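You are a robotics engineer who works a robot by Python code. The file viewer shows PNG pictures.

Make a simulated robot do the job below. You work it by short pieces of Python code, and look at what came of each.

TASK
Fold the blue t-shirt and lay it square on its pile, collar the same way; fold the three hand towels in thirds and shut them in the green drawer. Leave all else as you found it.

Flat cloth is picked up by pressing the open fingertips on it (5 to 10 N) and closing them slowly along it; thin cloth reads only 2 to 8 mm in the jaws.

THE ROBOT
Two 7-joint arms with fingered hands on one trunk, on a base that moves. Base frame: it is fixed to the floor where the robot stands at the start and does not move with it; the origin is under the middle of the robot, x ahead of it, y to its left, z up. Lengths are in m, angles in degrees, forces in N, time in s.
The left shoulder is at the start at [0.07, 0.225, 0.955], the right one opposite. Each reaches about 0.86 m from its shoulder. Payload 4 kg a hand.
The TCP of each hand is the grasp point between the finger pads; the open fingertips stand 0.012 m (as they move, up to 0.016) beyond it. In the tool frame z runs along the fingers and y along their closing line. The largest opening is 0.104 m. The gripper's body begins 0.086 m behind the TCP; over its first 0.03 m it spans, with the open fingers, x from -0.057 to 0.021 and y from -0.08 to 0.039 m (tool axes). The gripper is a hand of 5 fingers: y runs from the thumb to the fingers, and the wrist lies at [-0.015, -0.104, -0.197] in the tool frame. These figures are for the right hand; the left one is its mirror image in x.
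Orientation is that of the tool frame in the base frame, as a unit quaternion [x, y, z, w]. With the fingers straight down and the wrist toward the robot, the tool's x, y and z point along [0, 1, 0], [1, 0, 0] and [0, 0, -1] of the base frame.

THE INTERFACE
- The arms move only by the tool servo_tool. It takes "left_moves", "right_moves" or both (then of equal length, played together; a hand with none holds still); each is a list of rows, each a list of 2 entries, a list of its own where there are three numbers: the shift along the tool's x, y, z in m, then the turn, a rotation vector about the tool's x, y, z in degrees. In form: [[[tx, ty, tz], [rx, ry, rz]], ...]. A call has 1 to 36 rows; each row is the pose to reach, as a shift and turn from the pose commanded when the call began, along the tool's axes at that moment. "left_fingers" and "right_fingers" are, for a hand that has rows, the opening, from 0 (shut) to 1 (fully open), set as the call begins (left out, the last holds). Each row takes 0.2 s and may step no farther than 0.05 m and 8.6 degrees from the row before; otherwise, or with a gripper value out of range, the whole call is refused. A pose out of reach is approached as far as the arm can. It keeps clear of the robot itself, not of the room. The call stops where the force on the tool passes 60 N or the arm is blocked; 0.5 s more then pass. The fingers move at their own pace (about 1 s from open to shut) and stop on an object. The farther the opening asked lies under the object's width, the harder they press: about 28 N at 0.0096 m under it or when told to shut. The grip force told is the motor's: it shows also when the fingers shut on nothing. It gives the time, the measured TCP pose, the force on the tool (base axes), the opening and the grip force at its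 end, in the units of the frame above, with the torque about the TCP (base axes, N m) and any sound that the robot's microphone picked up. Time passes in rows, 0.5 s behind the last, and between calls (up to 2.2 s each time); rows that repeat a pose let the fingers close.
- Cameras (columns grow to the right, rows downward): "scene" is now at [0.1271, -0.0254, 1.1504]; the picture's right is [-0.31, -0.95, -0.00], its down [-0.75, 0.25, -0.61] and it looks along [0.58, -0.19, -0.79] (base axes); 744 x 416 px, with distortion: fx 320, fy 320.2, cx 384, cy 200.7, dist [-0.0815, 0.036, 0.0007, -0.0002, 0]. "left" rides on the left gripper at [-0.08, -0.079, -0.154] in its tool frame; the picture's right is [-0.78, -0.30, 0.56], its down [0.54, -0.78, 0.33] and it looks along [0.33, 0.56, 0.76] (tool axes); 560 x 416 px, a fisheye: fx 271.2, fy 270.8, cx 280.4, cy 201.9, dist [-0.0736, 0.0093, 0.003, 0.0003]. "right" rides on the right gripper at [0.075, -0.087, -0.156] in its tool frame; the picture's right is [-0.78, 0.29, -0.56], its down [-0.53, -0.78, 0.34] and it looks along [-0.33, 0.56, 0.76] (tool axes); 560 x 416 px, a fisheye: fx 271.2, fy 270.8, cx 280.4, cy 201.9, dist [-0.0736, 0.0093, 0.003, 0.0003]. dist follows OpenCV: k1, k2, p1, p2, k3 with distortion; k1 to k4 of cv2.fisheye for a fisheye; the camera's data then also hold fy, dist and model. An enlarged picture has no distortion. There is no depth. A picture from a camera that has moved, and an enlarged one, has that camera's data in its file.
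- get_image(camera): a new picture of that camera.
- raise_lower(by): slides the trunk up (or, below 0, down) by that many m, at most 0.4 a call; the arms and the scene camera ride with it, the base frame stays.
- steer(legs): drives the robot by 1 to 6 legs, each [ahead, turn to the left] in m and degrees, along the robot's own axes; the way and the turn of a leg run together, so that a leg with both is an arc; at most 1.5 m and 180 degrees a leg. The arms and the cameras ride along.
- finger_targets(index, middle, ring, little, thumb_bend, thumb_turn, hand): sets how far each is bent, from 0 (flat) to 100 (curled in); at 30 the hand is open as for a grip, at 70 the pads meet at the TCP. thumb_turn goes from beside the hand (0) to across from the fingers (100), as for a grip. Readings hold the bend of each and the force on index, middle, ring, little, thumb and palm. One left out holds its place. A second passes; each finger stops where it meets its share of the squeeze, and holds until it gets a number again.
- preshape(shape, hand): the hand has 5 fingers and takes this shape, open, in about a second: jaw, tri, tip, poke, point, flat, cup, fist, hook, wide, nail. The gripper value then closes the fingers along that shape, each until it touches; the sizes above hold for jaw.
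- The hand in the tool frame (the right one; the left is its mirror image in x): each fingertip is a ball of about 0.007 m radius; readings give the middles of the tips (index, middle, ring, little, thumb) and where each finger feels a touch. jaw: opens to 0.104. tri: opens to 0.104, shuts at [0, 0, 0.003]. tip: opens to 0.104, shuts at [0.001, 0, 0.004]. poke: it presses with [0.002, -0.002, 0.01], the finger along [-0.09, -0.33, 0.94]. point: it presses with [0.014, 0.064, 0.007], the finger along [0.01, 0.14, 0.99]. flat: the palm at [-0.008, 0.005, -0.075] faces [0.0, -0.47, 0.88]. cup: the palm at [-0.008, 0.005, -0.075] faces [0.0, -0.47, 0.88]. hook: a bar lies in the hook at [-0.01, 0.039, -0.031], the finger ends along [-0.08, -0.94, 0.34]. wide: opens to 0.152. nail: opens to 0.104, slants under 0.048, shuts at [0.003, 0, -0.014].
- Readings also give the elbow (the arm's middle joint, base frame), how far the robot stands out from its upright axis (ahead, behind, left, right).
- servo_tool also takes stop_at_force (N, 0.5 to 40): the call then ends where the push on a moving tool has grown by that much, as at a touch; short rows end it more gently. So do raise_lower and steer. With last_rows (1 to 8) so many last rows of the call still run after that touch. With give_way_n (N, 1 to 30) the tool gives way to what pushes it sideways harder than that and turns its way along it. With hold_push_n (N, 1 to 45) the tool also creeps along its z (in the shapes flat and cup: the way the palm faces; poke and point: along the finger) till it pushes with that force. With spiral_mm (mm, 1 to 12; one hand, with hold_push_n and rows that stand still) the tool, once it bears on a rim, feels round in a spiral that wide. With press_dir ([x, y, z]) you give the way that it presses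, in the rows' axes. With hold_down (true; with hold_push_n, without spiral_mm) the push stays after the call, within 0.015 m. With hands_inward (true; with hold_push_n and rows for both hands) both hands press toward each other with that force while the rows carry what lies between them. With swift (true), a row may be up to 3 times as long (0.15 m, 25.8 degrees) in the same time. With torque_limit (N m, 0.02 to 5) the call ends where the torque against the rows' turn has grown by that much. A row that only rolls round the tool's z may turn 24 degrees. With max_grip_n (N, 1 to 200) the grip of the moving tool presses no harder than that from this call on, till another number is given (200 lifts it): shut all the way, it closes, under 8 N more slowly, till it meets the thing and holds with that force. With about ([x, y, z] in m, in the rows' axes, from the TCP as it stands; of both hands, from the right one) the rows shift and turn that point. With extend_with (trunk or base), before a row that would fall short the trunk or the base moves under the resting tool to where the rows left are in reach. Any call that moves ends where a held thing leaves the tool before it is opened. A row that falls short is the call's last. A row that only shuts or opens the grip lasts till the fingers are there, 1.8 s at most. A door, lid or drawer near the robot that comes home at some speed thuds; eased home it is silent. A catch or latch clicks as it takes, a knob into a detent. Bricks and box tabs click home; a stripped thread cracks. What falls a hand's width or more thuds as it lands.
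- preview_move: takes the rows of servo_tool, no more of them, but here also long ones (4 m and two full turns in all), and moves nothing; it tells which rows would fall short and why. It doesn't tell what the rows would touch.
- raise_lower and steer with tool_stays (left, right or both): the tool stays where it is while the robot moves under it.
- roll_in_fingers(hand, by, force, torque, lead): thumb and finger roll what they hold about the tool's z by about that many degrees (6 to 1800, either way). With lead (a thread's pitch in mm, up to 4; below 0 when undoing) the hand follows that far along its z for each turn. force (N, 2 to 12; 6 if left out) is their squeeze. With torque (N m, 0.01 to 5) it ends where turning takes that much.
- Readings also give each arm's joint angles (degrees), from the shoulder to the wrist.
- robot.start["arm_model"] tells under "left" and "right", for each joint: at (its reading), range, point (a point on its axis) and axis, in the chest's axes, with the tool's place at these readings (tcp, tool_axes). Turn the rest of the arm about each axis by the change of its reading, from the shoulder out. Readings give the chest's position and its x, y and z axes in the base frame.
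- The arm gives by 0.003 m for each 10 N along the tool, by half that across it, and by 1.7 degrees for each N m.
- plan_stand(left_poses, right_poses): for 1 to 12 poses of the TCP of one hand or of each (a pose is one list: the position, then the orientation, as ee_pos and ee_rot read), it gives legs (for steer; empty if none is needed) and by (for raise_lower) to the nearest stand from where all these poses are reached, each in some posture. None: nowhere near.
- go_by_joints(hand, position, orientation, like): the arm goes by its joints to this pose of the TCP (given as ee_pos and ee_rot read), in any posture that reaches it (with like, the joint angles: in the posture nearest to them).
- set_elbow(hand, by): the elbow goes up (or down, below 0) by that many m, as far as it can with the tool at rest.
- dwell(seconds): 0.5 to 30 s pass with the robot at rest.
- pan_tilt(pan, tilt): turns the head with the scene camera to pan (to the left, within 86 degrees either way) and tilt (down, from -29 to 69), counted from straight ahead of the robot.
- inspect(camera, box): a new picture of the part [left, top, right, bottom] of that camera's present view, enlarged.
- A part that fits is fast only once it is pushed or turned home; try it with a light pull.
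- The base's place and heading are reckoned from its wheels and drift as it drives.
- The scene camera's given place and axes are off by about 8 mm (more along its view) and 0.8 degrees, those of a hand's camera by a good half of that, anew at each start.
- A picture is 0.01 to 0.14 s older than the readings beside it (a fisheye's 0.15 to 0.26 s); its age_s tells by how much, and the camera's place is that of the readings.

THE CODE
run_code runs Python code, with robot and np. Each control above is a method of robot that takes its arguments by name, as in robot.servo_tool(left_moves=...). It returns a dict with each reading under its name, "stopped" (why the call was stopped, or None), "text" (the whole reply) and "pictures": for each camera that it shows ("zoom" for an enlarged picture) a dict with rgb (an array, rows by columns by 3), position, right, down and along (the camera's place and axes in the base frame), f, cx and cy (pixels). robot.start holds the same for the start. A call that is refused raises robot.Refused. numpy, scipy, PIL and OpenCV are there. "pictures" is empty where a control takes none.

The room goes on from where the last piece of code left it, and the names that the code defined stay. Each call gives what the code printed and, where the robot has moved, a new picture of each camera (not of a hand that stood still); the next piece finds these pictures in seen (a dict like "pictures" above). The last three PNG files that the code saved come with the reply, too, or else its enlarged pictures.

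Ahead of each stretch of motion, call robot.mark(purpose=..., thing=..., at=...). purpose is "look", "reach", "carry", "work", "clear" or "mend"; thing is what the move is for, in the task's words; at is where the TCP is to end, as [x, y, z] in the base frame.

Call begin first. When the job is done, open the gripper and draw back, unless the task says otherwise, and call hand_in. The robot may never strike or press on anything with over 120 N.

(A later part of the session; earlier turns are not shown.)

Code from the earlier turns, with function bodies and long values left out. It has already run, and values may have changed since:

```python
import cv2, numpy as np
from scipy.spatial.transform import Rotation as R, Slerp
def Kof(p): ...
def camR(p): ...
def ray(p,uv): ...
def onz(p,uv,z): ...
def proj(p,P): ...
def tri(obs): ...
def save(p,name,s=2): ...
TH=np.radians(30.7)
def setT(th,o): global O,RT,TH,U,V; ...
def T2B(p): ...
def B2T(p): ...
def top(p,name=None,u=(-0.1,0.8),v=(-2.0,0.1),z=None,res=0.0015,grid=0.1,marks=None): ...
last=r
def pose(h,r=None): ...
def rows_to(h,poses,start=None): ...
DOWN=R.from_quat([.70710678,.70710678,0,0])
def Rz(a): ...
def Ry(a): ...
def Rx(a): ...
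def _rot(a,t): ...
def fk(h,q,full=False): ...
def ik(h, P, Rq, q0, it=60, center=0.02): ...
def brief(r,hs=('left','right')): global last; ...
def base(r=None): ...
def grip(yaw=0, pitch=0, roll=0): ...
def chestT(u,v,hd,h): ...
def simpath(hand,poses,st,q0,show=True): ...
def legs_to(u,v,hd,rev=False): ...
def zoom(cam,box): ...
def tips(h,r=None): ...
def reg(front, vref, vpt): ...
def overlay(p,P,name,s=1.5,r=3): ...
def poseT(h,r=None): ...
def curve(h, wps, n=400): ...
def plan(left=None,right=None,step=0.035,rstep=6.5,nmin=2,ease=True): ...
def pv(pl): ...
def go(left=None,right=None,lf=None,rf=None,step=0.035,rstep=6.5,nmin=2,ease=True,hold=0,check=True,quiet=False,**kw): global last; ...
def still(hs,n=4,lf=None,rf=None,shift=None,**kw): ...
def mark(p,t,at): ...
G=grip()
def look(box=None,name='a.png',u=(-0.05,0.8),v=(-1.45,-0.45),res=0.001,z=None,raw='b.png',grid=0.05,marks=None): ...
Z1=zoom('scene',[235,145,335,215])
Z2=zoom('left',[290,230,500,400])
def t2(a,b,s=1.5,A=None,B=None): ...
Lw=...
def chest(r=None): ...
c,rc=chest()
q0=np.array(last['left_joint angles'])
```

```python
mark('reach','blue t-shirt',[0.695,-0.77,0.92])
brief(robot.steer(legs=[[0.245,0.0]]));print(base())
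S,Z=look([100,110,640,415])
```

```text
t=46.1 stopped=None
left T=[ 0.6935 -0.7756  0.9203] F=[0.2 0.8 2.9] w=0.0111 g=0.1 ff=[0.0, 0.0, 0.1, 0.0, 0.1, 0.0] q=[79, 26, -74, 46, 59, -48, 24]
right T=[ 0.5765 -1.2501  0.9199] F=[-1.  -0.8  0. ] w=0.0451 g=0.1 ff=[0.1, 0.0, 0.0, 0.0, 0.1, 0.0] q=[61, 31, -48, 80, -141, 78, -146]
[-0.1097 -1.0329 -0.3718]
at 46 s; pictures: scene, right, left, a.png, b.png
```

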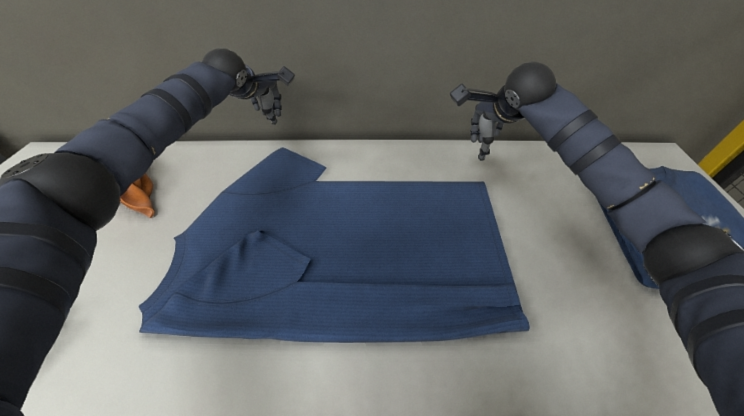

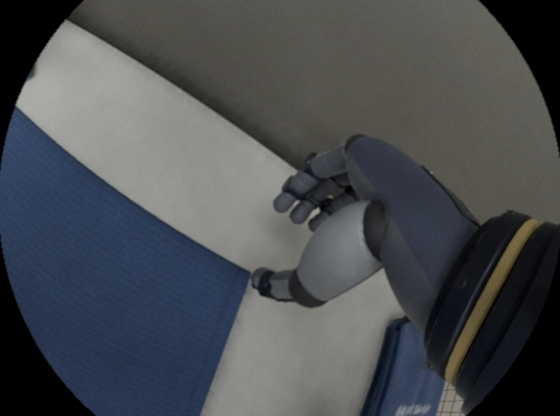

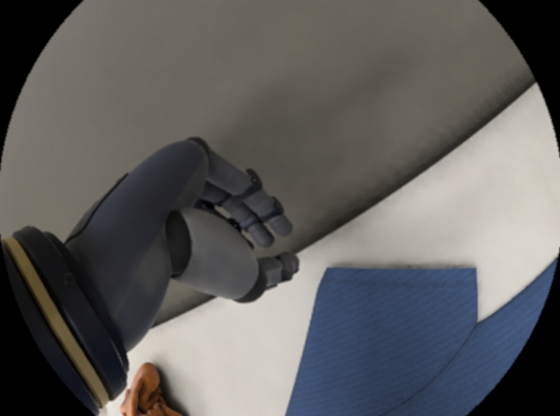

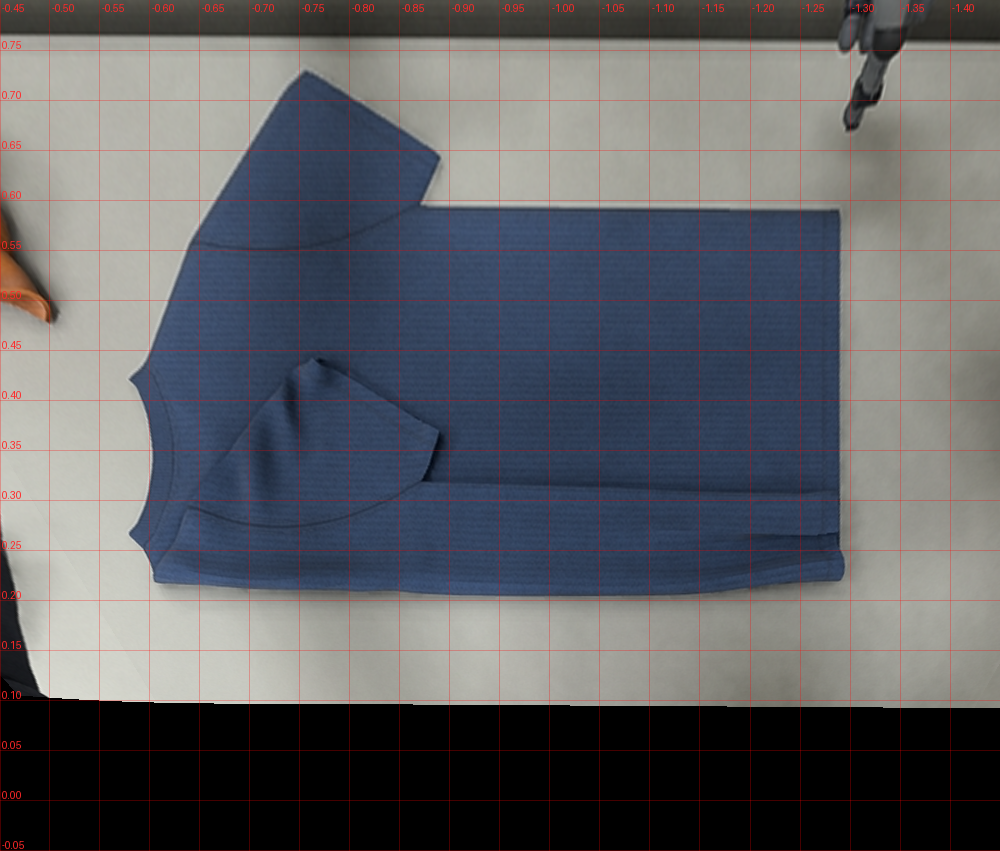

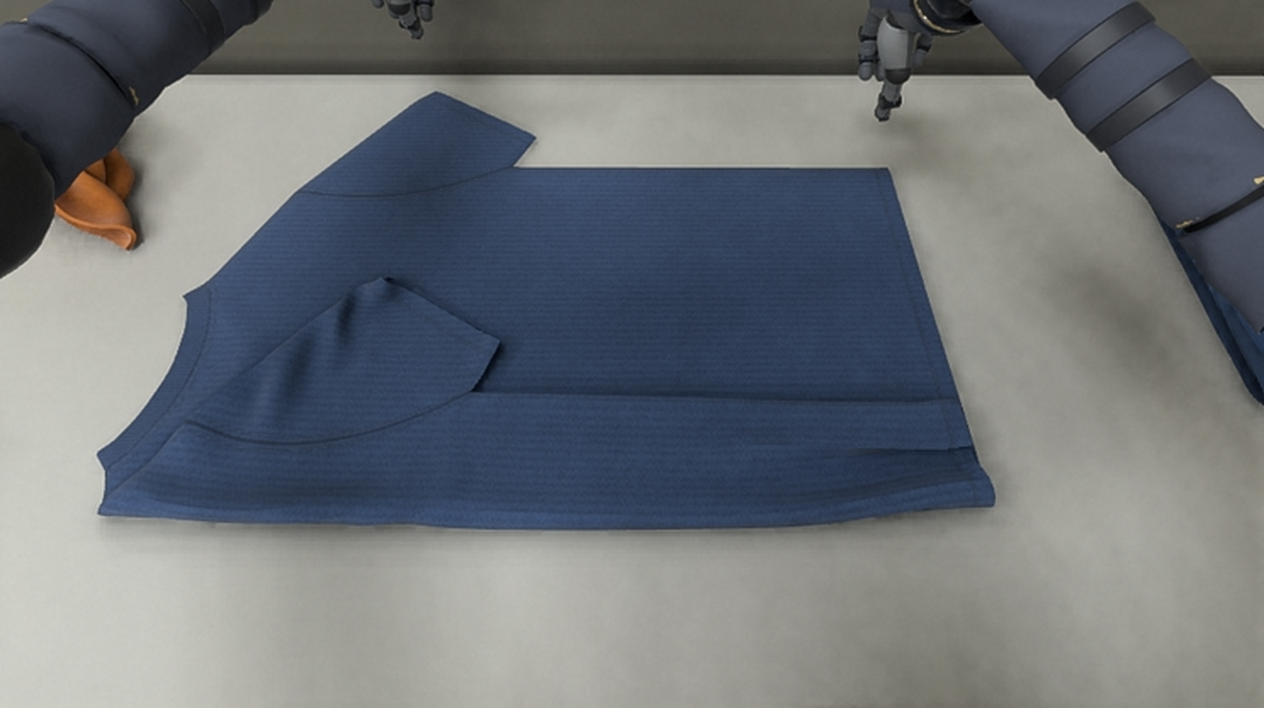

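```python
mark('reach','blue t-shirt',[0.668,-0.768,0.814])
Lw=[([0.670,-0.768,0.86],G),([0.668,-0.768,0.818],G)]
Rw=[([0.548,-1.25,0.86],G),([0.544,-1.25,0.819],G)]
r=go(Lw,Rw,lf=0.55,rf=0.5,step=0.025)
r=still(('left','right'),n=5,hold_push_n=7)
```

```text
t=47.7 stopped=None
left T=[ 0.6684 -0.7679  0.8169] F=[-1.9  2.   1.5] w=0.0561 g=0.0 ff=[0.1, 0.1, 0.0, 0.0, 0.0, 0.0] q=[72, 22, -73, 35, 62, -46, 17]
right T=[ 0.5444 -1.2498  0.8185] F=[-2.2 -0.7  1.4] w=0.0512 g=0.0 ff=[0.0, 0.0, 0.1, 0.0, 0.0, 0.1] q=[50, 34, -51, 84, -147, 69, -141]
  | left joints allow a turn about the tool's z of: [10.0, -40.0] | right joints allow a turn about the tool's z of: [110.0, -20.0]
t=48.9 stopped=None
left T=[ 0.6679 -0.7679  0.813 ] F=[-1.2  2.3  4.8] w=0.0562 g=0.0 ff=[0.0, 0.0, 0.1, 0.0, 0.0, 0.0] q=[72, 22, -73, 35, 62, -46, 17]
right T=[ 0.5444 -1.2496  0.814 ] F=[-1.1 -0.4  6.2] w=0.0516 g=0.2 ff=[0.0, 0.1, 0.0, 0.0, 0.1, 0.0] q=[49, 34, -51, 84, -147, 68, -141]
  | left joints allow a turn about the tool's z of: [10.0, -40.0] | right joints allow a turn about the tool's z of: [110.0, -20.0]
at 49 s; pictures: scene, right, left
```

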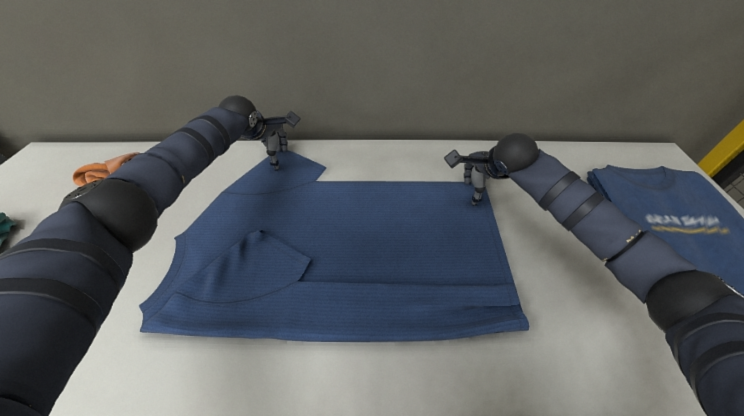

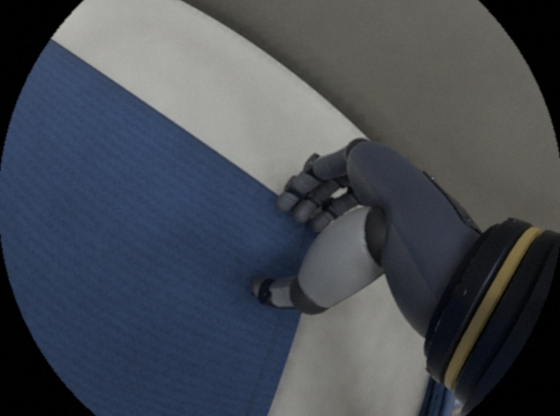

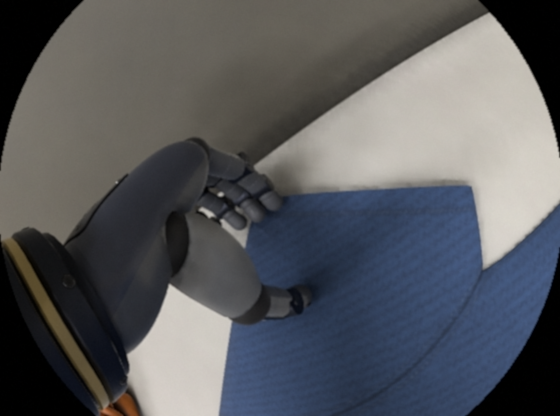

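```python
def pinch(hs,shift=None,push=7,n=8,ns=6):
    a={}
    for h in hs:
        d=np.zeros(3) if not shift or h not in shift else pose(h)[1].inv().apply(RT@np.array(shift[h],float))
        a[h+'_moves']=[[(d*min(1,(i+1)/ns)).tolist(),[0,0,0]] for i in range(n)]; a[h+'_fingers']=0
    r=robot.servo_tool(**a,hold_push_n=push,max_grip_n=7); brief(r,hs); return r
mark('work','blue t-shirt',[0.65,-0.768,0.814])
r=pinch(('left','right'),{'left':[-0.022,0,0],'right':[-0.02,0,0]})
print(B2T(tips('left')));print(B2T(tips('right')))
S,Z=look([100,110,640,415])
```

```text
t=51.0 stopped=None
left T=[ 0.6464 -0.7682  0.8129] F=[-0.1  2.6  6.5] w=0.0116 g=0.1 ff=[0.0, 0.1, 0.0, 0.0, 0.1, 0.1] q=[70, 28, -74, 47, 58, -48, 25]
right T=[ 0.5237 -1.2493  0.8144] F=[-2.3 -1.5  8.4] w=0.0037 g=0.0 ff=[0.1, 0.0, 0.0, 0.1, 0.0, 0.0] q=[47, 36, -51, 89, -148, 69, -139]
  | left joints allow a turn about the tool's z of: [30.0, -60.0] | right joints allow a turn about the tool's z of: [120.0, -30.0]
[[ 0.6586 -0.7737  0.8101]
 [ 0.6538 -0.7569  0.8088]
 [ 0.6486 -0.7418  0.8118]
 [ 0.6556 -0.7255  0.8256]
 [ 0.6307 -0.7683  0.8101]]
[[ 0.5328 -1.2439  0.8101]
 [ 0.5288 -1.2605  0.8108]
 [ 0.5235 -1.2761  0.8149]
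 [ 0.5286 -1.292   0.826 ]
 [ 0.511  -1.2489  0.811 ]]
at 52 s; pictures: scene, right, left, a.png, b.png
```

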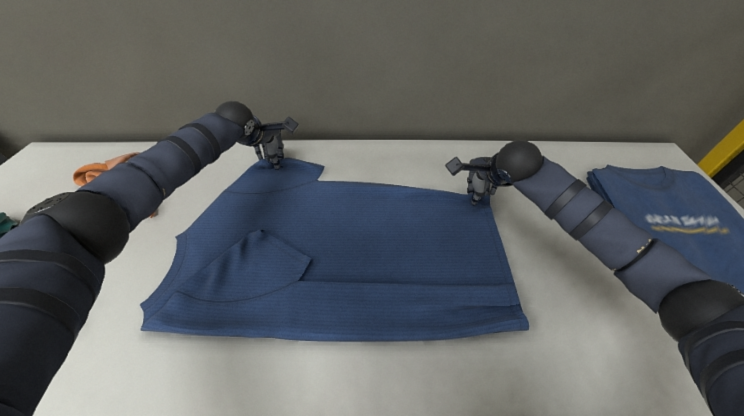

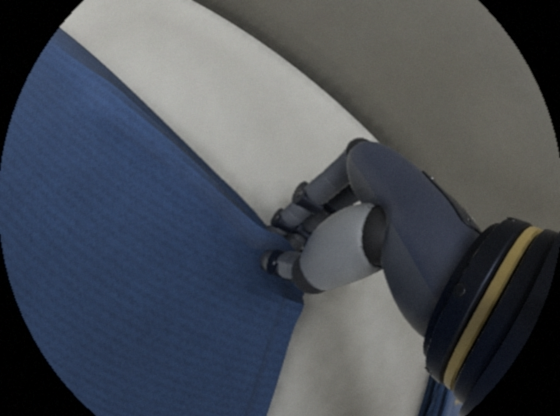

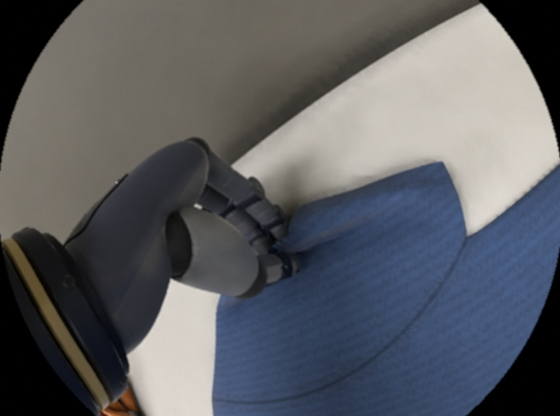

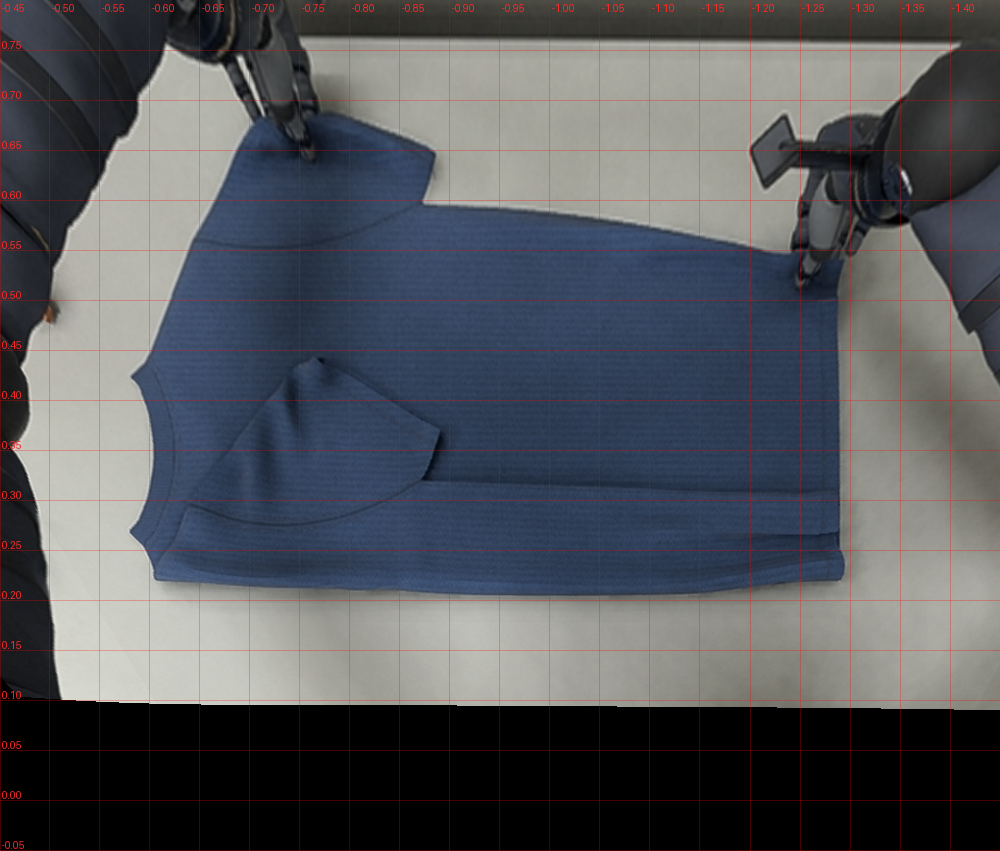

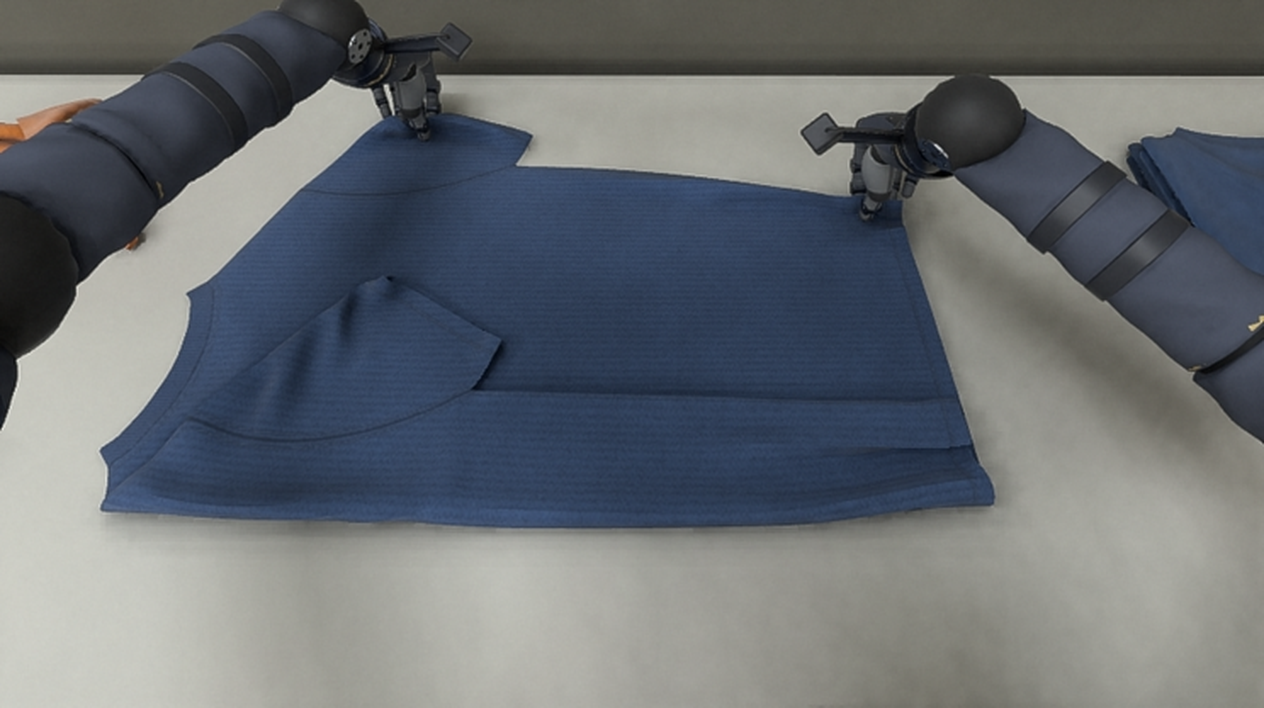

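```python
mark('work','blue t-shirt',[0.32,-0.768,0.846])
Lw=[([0.620,-0.768,0.865],grip(0,0)),([0.565,-0.768,0.908],grip(0,2)),([0.495,-0.768,0.928],grip(0,5)),([0.425,-0.768,0.918],grip(0,9)),([0.36,-0.768,0.882],grip(0,12)),([0.322,-0.768,0.846],grip(0,14))]
Rw=[([0.517,-1.2495,0.835],grip(0,3)),([0.505,-1.2495,0.850],grip(0,9)),([0.487,-1.2495,0.858],grip(0,16)),([0.467,-1.2495,0.858],grip(0,24)),([0.447,-1.2495,0.848],grip(0,32)),([0.433,-1.2495,0.835],grip(0,38))]
r=go(Lw,Rw,lf=0,rf=0,step=0.025,max_grip_n=25)
S,Z=look([100,110,640,415])
```

```text
NOT RUN ['right hand would fall short: row 10, 11, 12, 13, 14, 15, 16, 17 (row 10: joint 5 at its end (1 is at the shoulder); short by 0.006 m and 2.0 degrees; another posture of the arm reaches the last pose; with extend_with the robot looks for a place from which the rows are in reach)']
Traceback (most recent call last):
  File "code31", line 5, in <module>
    r=go(Lw,Rw,lf=0,rf=0,step=0.025,max_grip_n=25)
  File "code15", line 43, in go
    print('NOT RUN',ls); raise RuntimeError('short')
                         ^^^^^^^^^^^^^^^^^^^^^^^^^^^
RuntimeError: short
at 52 s; pictures: scene
```

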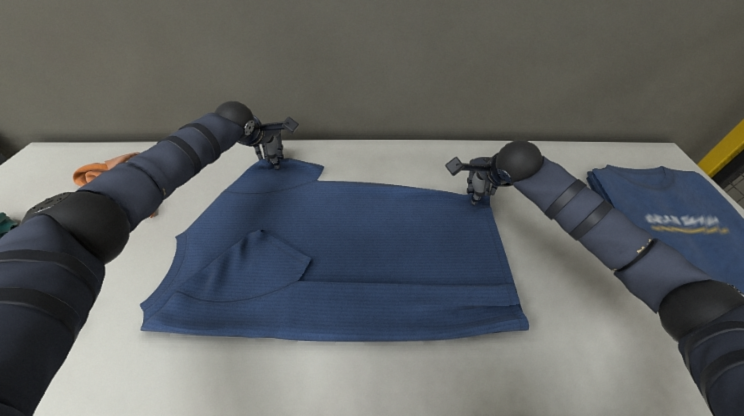

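```python
for mp in (26,22,18,14):
    f=mp/38
    Rw=[([0.517,-1.2495,0.835],grip(0,3*f)),([0.505,-1.2495,0.850],grip(0,9*f)),([0.487,-1.2495,0.858],grip(0,16*f)),([0.467,-1.2495,0.858],grip(0,24*f)),([0.447,-1.2495,0.848],grip(0,32*f)),([0.432,-1.2495,0.833],grip(0,38*f))]
    t=pv(plan(Lw,Rw,0.025));print(mp,t)
    if 'every' in t[0]: break
r=go(Lw,Rw,lf=0,rf=0,step=0.025,max_grip_n=25)
S,Z=look([100,110,640,415])
```

```text
26 ['right hand would fall short: row 12, 13, 14, 15, 16, 17 (row 12: joint 5 at its end (1 is at the shoulder); short by 0.004 m and 1.0 degrees; another posture of the arm reaches the last pose; with extend_with the robot looks for a place from which the rows are in reach)']
22 ['right hand would fall short: row 14, 15, 16, 17 (row 14: joint 5 at its end (1 is at the shoulder); short by 0.009 m and 2.0 degrees; another posture of the arm reaches the last pose; with extend_with the robot looks for a place from which the rows are in reach)']
18 ['right hand would fall short: row 15, 16, 17 (row 15: joint 5 at its end (1 is at the shoulder); short by 0.007 m and 1.0 degrees; another posture of the arm reaches the last pose; with extend_with the robot looks for a place from which the rows are in reach)']
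14 ['every row is in reach']
t=57.8 stopped=None
left T=[ 0.3218 -0.7679  0.8424] F=[ 0.  -0.6  1. ] w=0.0000 g=25.0 ff=[0.0, 0.0, 0.1, 0.1, 0.0, 0.0] q=[45, 78, -78, 139, 6, -61, 84]
right T=[ 0.4331 -1.2512  0.8293] F=[-1.  -0.1 -0.2] w=0.0000 g=24.9 ff=[0.0, 0.1, 0.0, 0.1, 0.0, 0.1] q=[74, 57, -101, 118, -164, 60, -92]
  | left joints allow a turn about the tool's z of: [40.0, -60.0] | right joints allow a turn about the tool's z of: [340.0, -50.0]
at 58 s; pictures: scene, right, left, a.png, b.png
```

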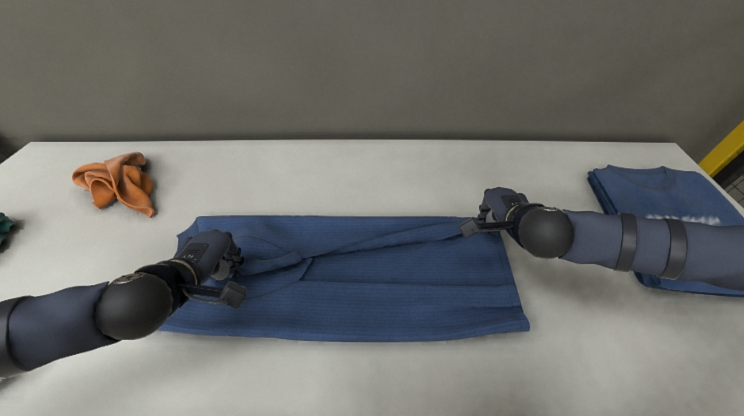

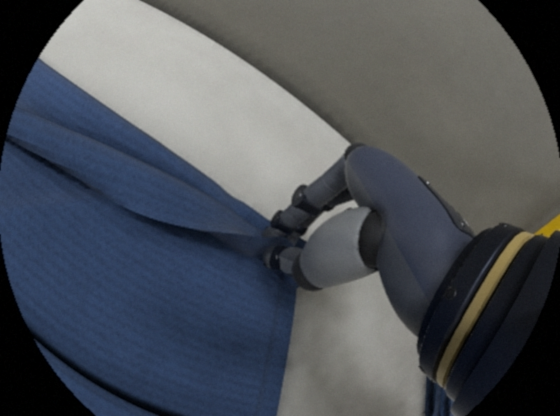

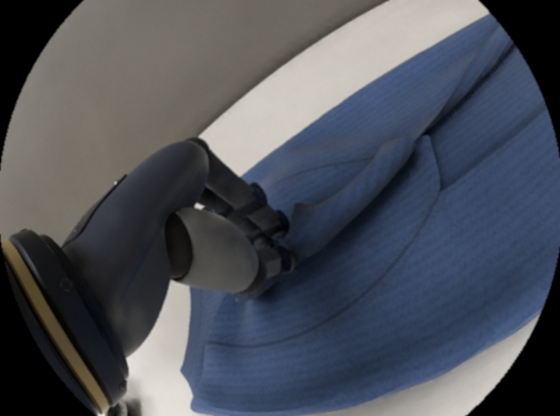

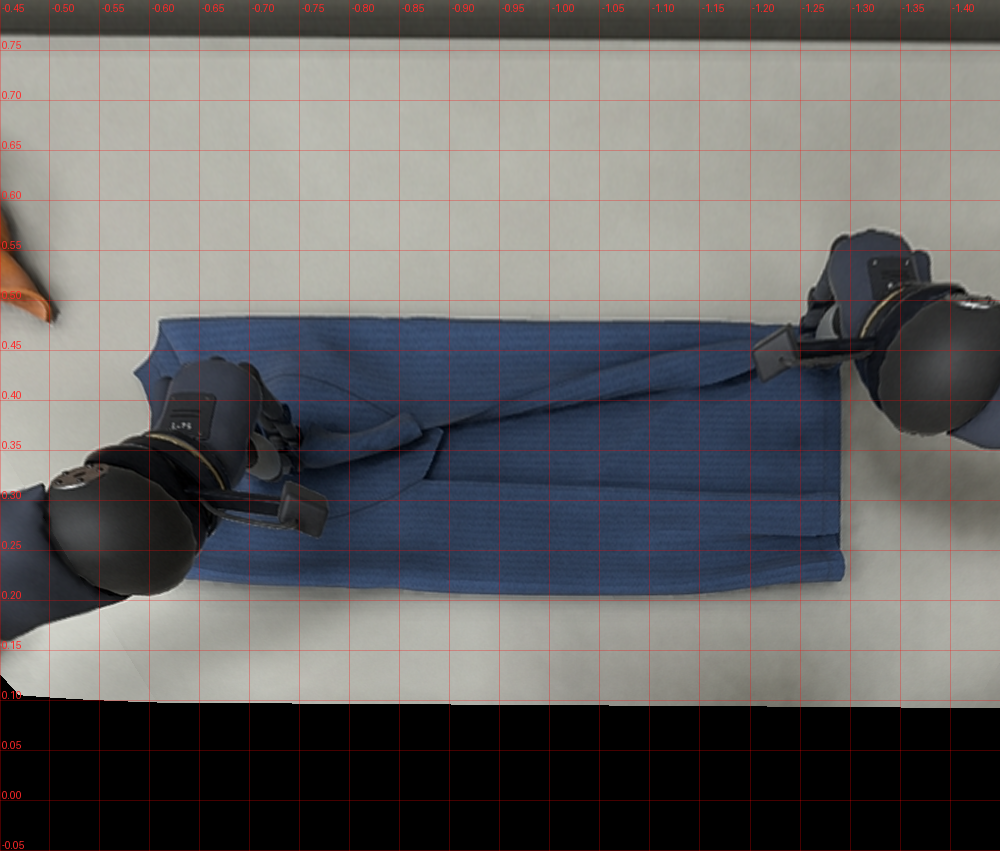

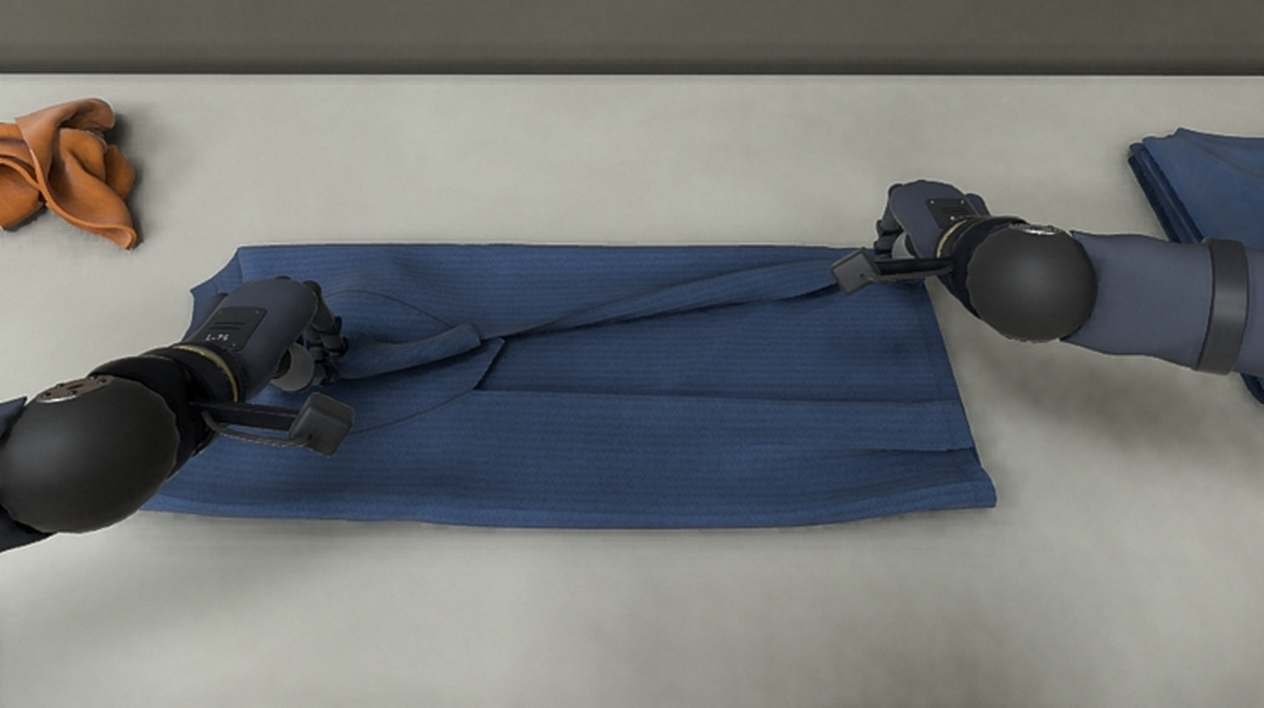

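```python
mark('clear','blue t-shirt',[0.24,-0.77,0.93])
Lw=[([0.320,-0.768,0.843],grip(0,9)),([0.305,-0.772,0.842],grip(0,0)),([0.26,-0.778,0.843],grip(0,-12)),([0.222,-0.780,0.846],grip(0,-22)),([0.215,-0.775,0.88],grip(0,-26)),([0.23,-0.76,0.94],grip(0,-28))]
Rw=[([0.431,-1.251,0.830],grip(0,9)),([0.420,-1.251,0.829],grip(0,2)),([0.385,-1.251,0.829],grip(0,-6)),([0.345,-1.251,0.832],grip(0,-12)),([0.335,-1.251,0.87],grip(0,-15)),([0.34,-1.25,0.94],grip(0,-16))]
r=go(Lw,Rw,lf=0.42,rf=0.42,step=0.02,rstep=4)
S,Z=look([100,110,640,415])
```

```text
t=61.4 stopped=None
left T=[ 0.2294 -0.7604  0.9404] F=[ 1.1  0.9 -1. ] w=0.0445 g=0.2 ff=[0.1, 0.0, 0.1, 0.0, 0.0, 0.1] q=[69, 77, -66, 136, 82, -91, 58]
right T=[ 0.3375 -1.2489  0.9379] F=[-1.1  0.4 -0.5] w=0.0436 g=0.0 ff=[0.0, 0.0, 0.0, 0.0, 0.0, 0.0] q=[92, 60, -93, 125, -110, 80, -113]
  | left joints allow a turn about the tool's z of: [220.0, -130.0] | right joints allow a turn about the tool's z of: [310.0, -40.0]
at 61 s; pictures: scene, right, left, a.png, b.png
```

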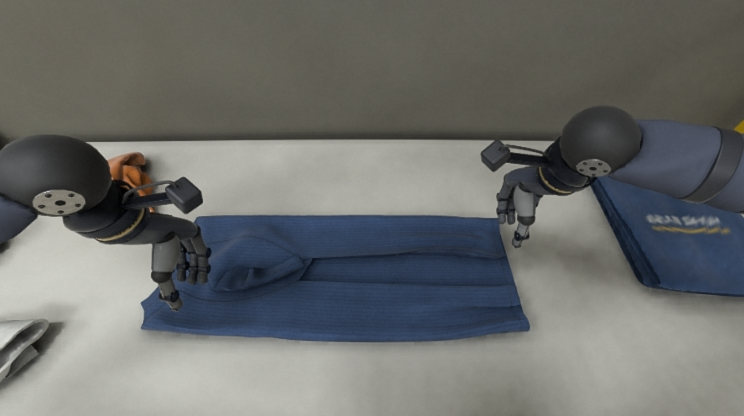

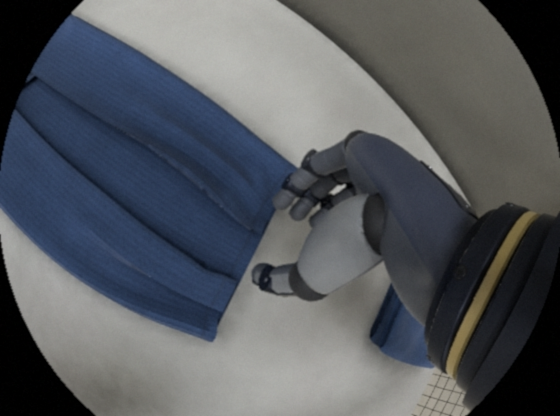

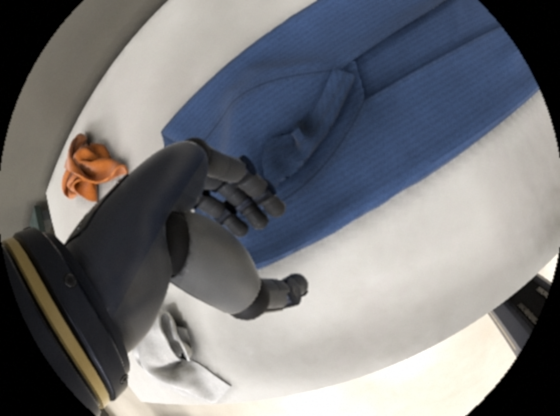

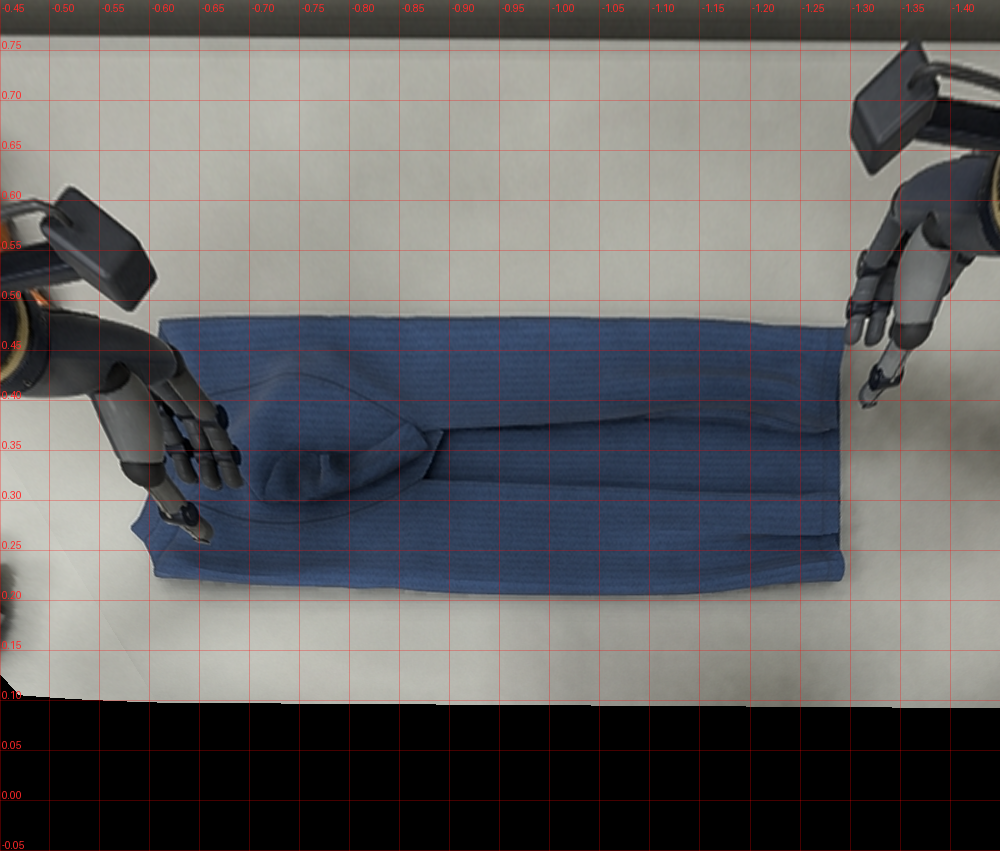

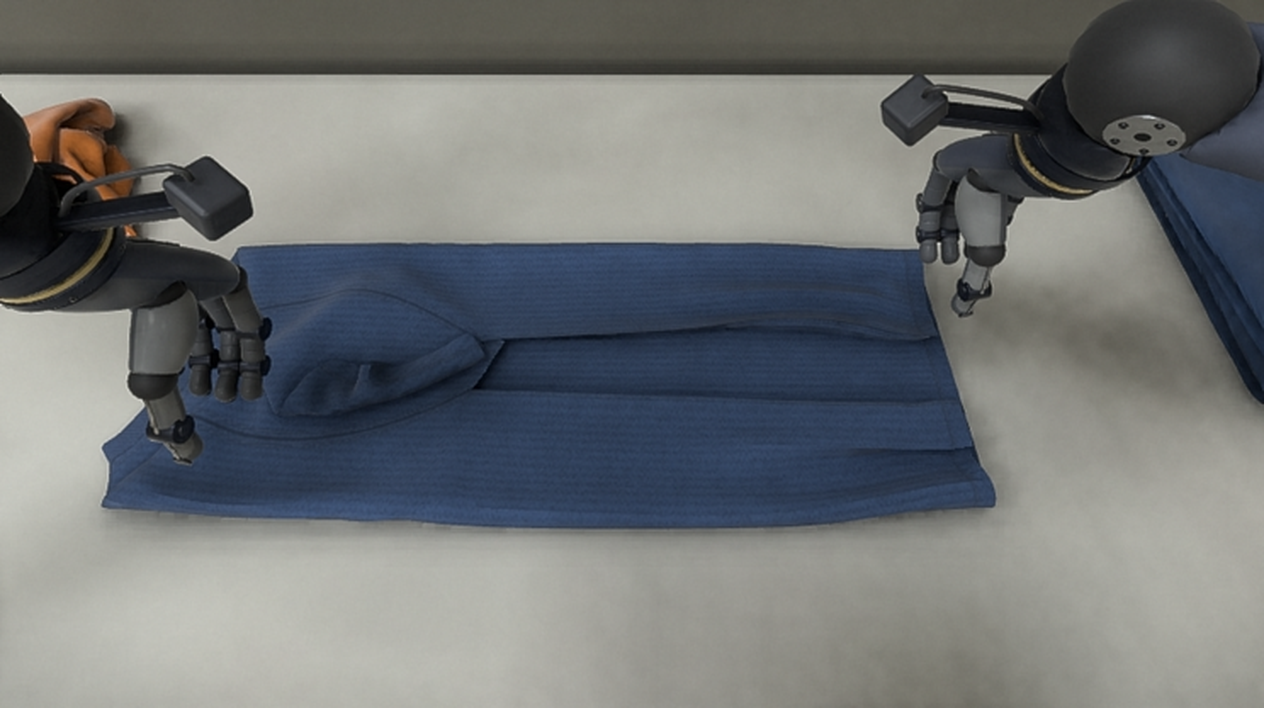

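```python
Z1=zoom('scene',[200,220,320,305]); Z2=zoom('left',[235,50,385,200])
save(Z1,'a.png',1.5);save(Z2,'b.png',1.5)
```

```text
at 61 s; pictures: a.png, b.png
```

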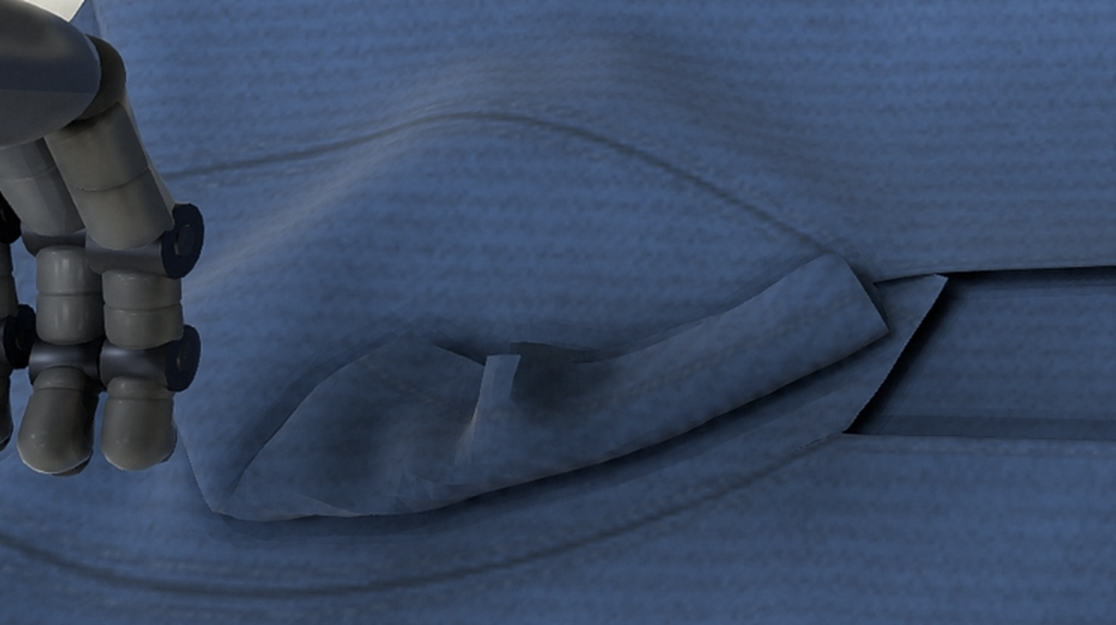

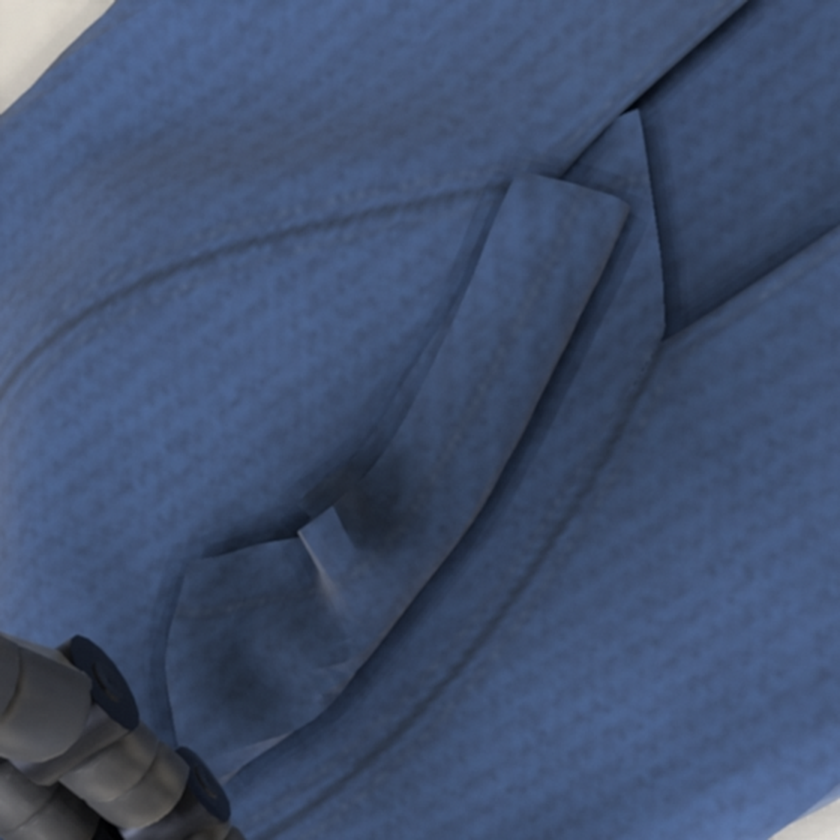

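```python
print('crease L',t2((487,356),(299,531)),'crease R',t2((520,356),(332,506)))
print('tip',t2((407,338),(186,560)))
print('cuff corner',t2((835,252),(520,174)))
print('crest end',t2((889,331),(629,205)))
print('near cuff corner',t2((947,277),(637,110)))
print('near pit',t2((845,432),(664,340)))
```

```text
crease L (array([ 0.3224, -0.7923,  0.8435]), [0.0028, 0.0028]) crease R (array([ 0.321 , -0.8021,  0.8464]), [0.003, 0.003])
tip (array([ 0.3421, -0.7592,  0.8205]), [0.0039, 0.0039])
cuff corner (array([ 0.355 , -0.8736,  0.841 ]), [0.0029, 0.0029])
crest end (array([ 0.3386, -0.8886,  0.829 ]), [0.0034, 0.0034])
near cuff corner (array([ 0.355 , -0.901 ,  0.8282]), [0.0029, 0.0029])
near pit (array([ 0.3127, -0.88  ,  0.8212]), [0.0028, 0.0028])
at 61 s; pictures: none, as the robot has not moved
```

```python
mark('work','blue t-shirt sleeve',[0.225,-0.80,0.834])
Lw=[([0.35,-0.78,0.905],grip(0,-8)),([0.385,-0.786,0.855],grip(0,-2)),([0.368,-0.788,0.834],grip(0,-3)),([0.30,-0.796,0.833],grip(0,-10)),([0.225,-0.802,0.833],grip(0,-20)),([0.205,-0.80,0.87],grip(0,-26)),([0.215,-0.79,0.94],grip(0,-28))]
r=go(Lw,None,lf=0.1,step=0.025,rstep=4)
S,Z=look([100,110,640,415])
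```

```text
t=65.8 stopped=None
left T=[ 0.2149 -0.7894  0.9403] F=[ 0.4  0.3 -1.4] w=0.0116 g=0.2 ff=[0.0, 0.0, 0.0, 0.0, 0.0, 0.0] q=[68, 73, -65, 140, 81, -94, 65]
  | left joints allow a turn about the tool's z of: [230.0, -120.0]
at 66 s; pictures: scene, left, a.png, b.png
```

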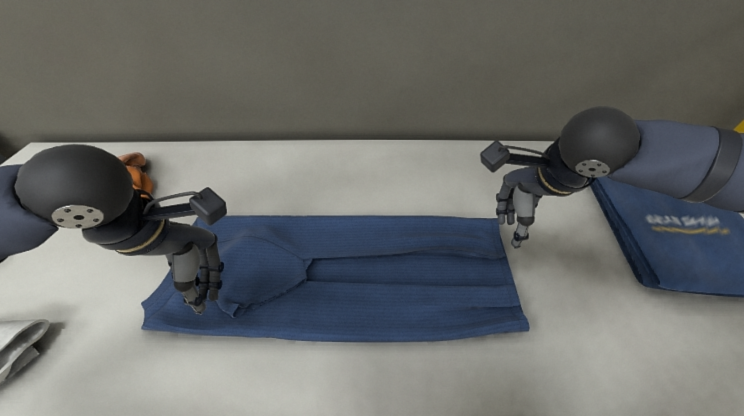

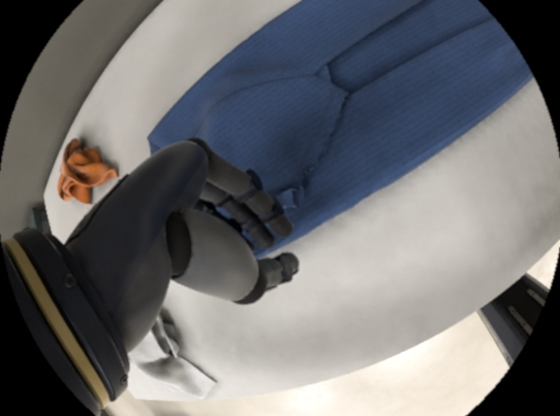

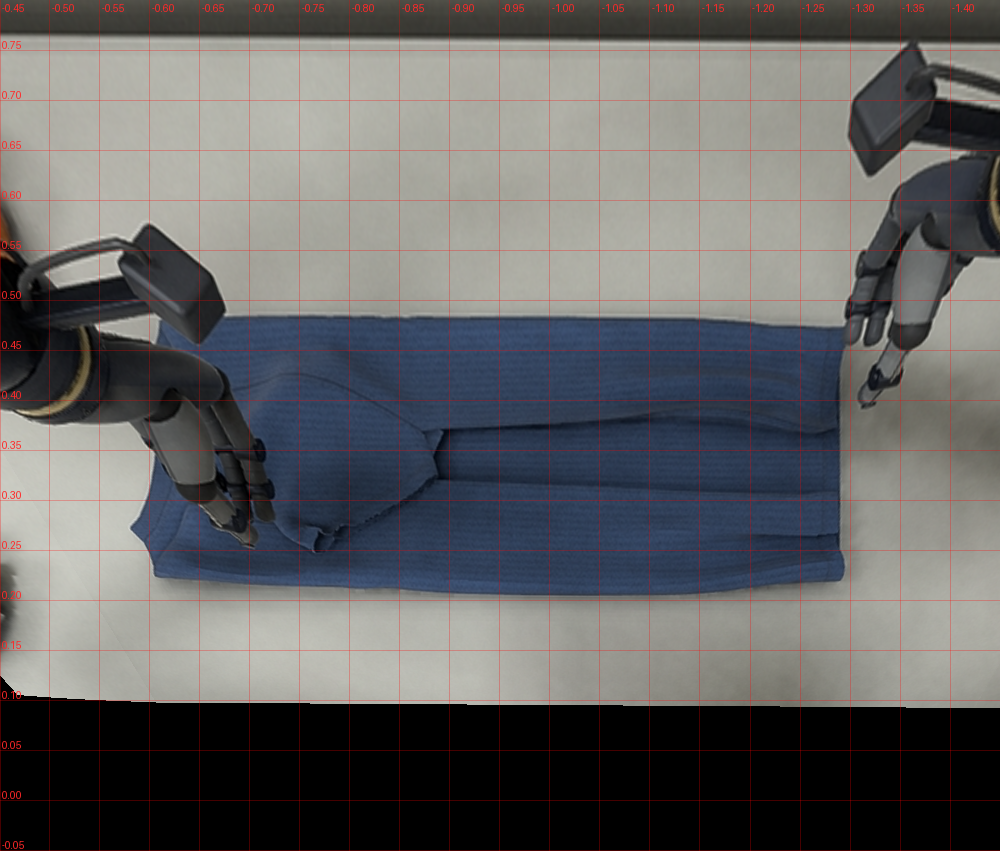

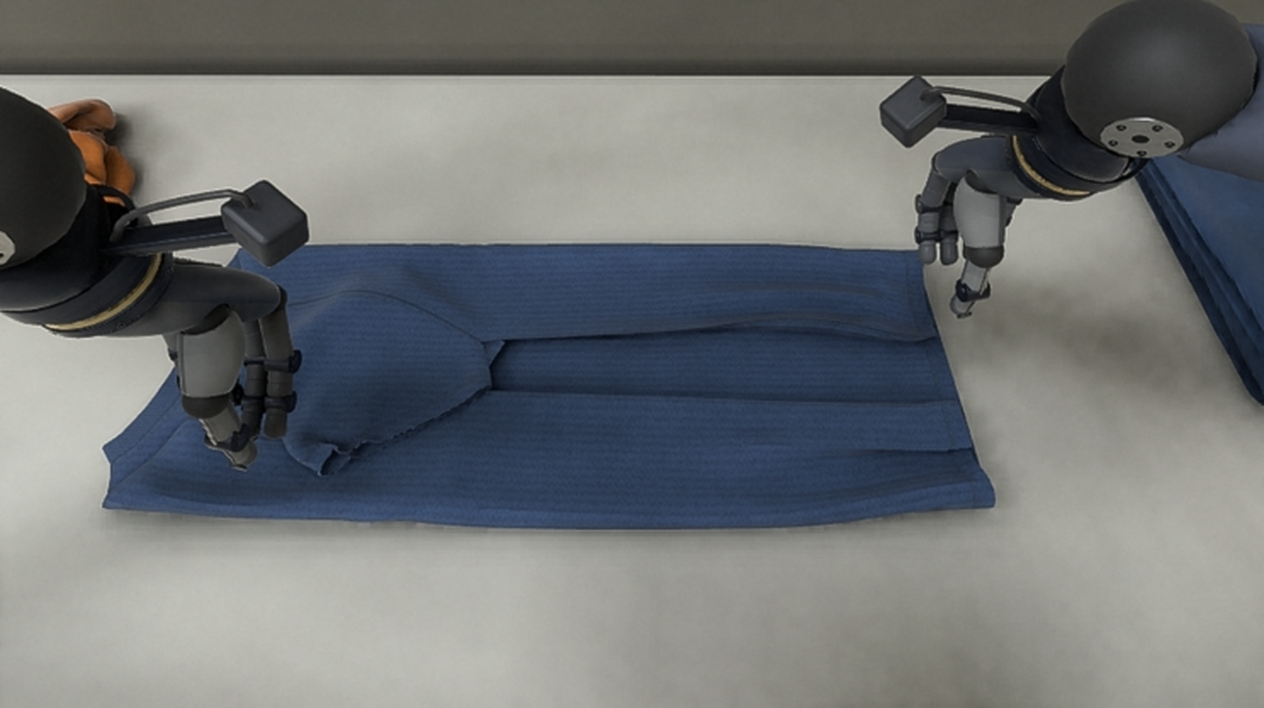

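```python
def gripH(h,yaw=0,pitch=0,out=0,spl=0):
    # out: wrist leans outward ; spl: wrists splay apart
    s=1 if h=='left' else -1
    return Rz(np.degrees(TH)+yaw)*Ry(-pitch)*Rz(-s*spl)*Rx(-s*out)*DOWN
def segd(a0,a1,b0,b1):
    t=np.linspace(0,1,9)[:,None];A=a0+(a1-a0)*t;B=b0+(b1-b0)*t
    return np.linalg.norm(A[:,None]-B[None],axis=2).min()
def caps(h,q):
    p,A,pts,_=fk(h,q,True); s=-1 if h=='left' else 1
    cam=p+A@np.array([s*0.078,-0.083,-0.158]); palm=p+A@np.array([-s*0.015,-0.02,-0.09])
    return [(pts[1],pts[3],0.06),(pts[3],pts[5],0.052),(pts[5],palm,0.045),(palm,p,0.035),(cam,cam,0.028)]
def clear(ql,qr):
    a=caps('left',ql);b=caps('right',qr)
    d=min(segd(x[0],x[1],y[0],y[1])-x[2]-y[2] for x in a for y in b)
    body=[(np.array([0,-.1,0.]),np.array([0,.1,0.]),0.12),(np.array([0.03,0,0.1]),np.array([0.05,0,0.22]),0.1)]
    d2=min(segd(x[0],x[1],y[0],y[1])-x[2]-y[2] for x in a[1:]+b[1:] for y in body)
    return d,d2
QN=np.array([70,50,-70,100,55,-75,55.])
def evalst(st,Ls,Rs,show=False):
    c,rc=chestT(*st); ql=QN.copy();qr=QN.copy(); worst=0;cl=9;cb=9;mq=99
    for (pl,rl),(pr,rr) in zip(Ls,Rs):
        ql,e1,a1=ik('left',rc.inv().apply(T2B(pl)-c),rc.inv()*rl,ql,it=30)
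        qr,e2,a2=ik('right',rc.inv().apply(T2B(pr)-c),rc.inv()*rr,qr,it=30)
        d,d2=clear(ql,qr); worst=max(worst,e1,e2,a1/300,a2/300);cl=min(cl,d);cb=min(cb,d2);mq=min(mq,ql[3],qr[3])
        if show: print(np.round(pl,2),ql.round().astype(int),np.round(pr,2),qr.round().astype(int),'err %.3f %.3f clear %.3f %.3f'%(e1,e2,d,d2))
        elif worst>0.02: break
    return worst,cl,cb,mq
def pair(v,z,pitch,ul=0.448,ur=0.242,yaw=-90,out=6,spl=10):
    return ([ul,v,z],gripH('left',yaw,pitch,out,spl)),([ur,v,z],gripH('right',yaw,pitch,out,spl))
seq=[pair(-1.245,.815,0),pair(-1.1,.95,0),pair(-0.85,.96,0),pair(-0.66,.85,0),pair(-0.94,.815,0),pair(-0.94,1.22,20)]
Ls=[s[0] for s in seq];Rs=[s[1] for s in seq]
import time;t0=time.time();res=[]
for hd in (0,-20,-40):
  for u0 in (-0.1,-0.18):
    for v0 in (-0.95,-0.85,-0.75,-0.65):
      for h in (0.2,0.3):
        w=evalst((u0,v0,hd,h),Ls,Rs); res.append(((u0,v0,hd,h),np.round(w,3)))
for a in res:
    if a[1][0]<0.02: print(a)
print(time.time()-t0)
```

```text
0.6423854827880859
at 66 s; pictures: none, as the robot has not moved
```

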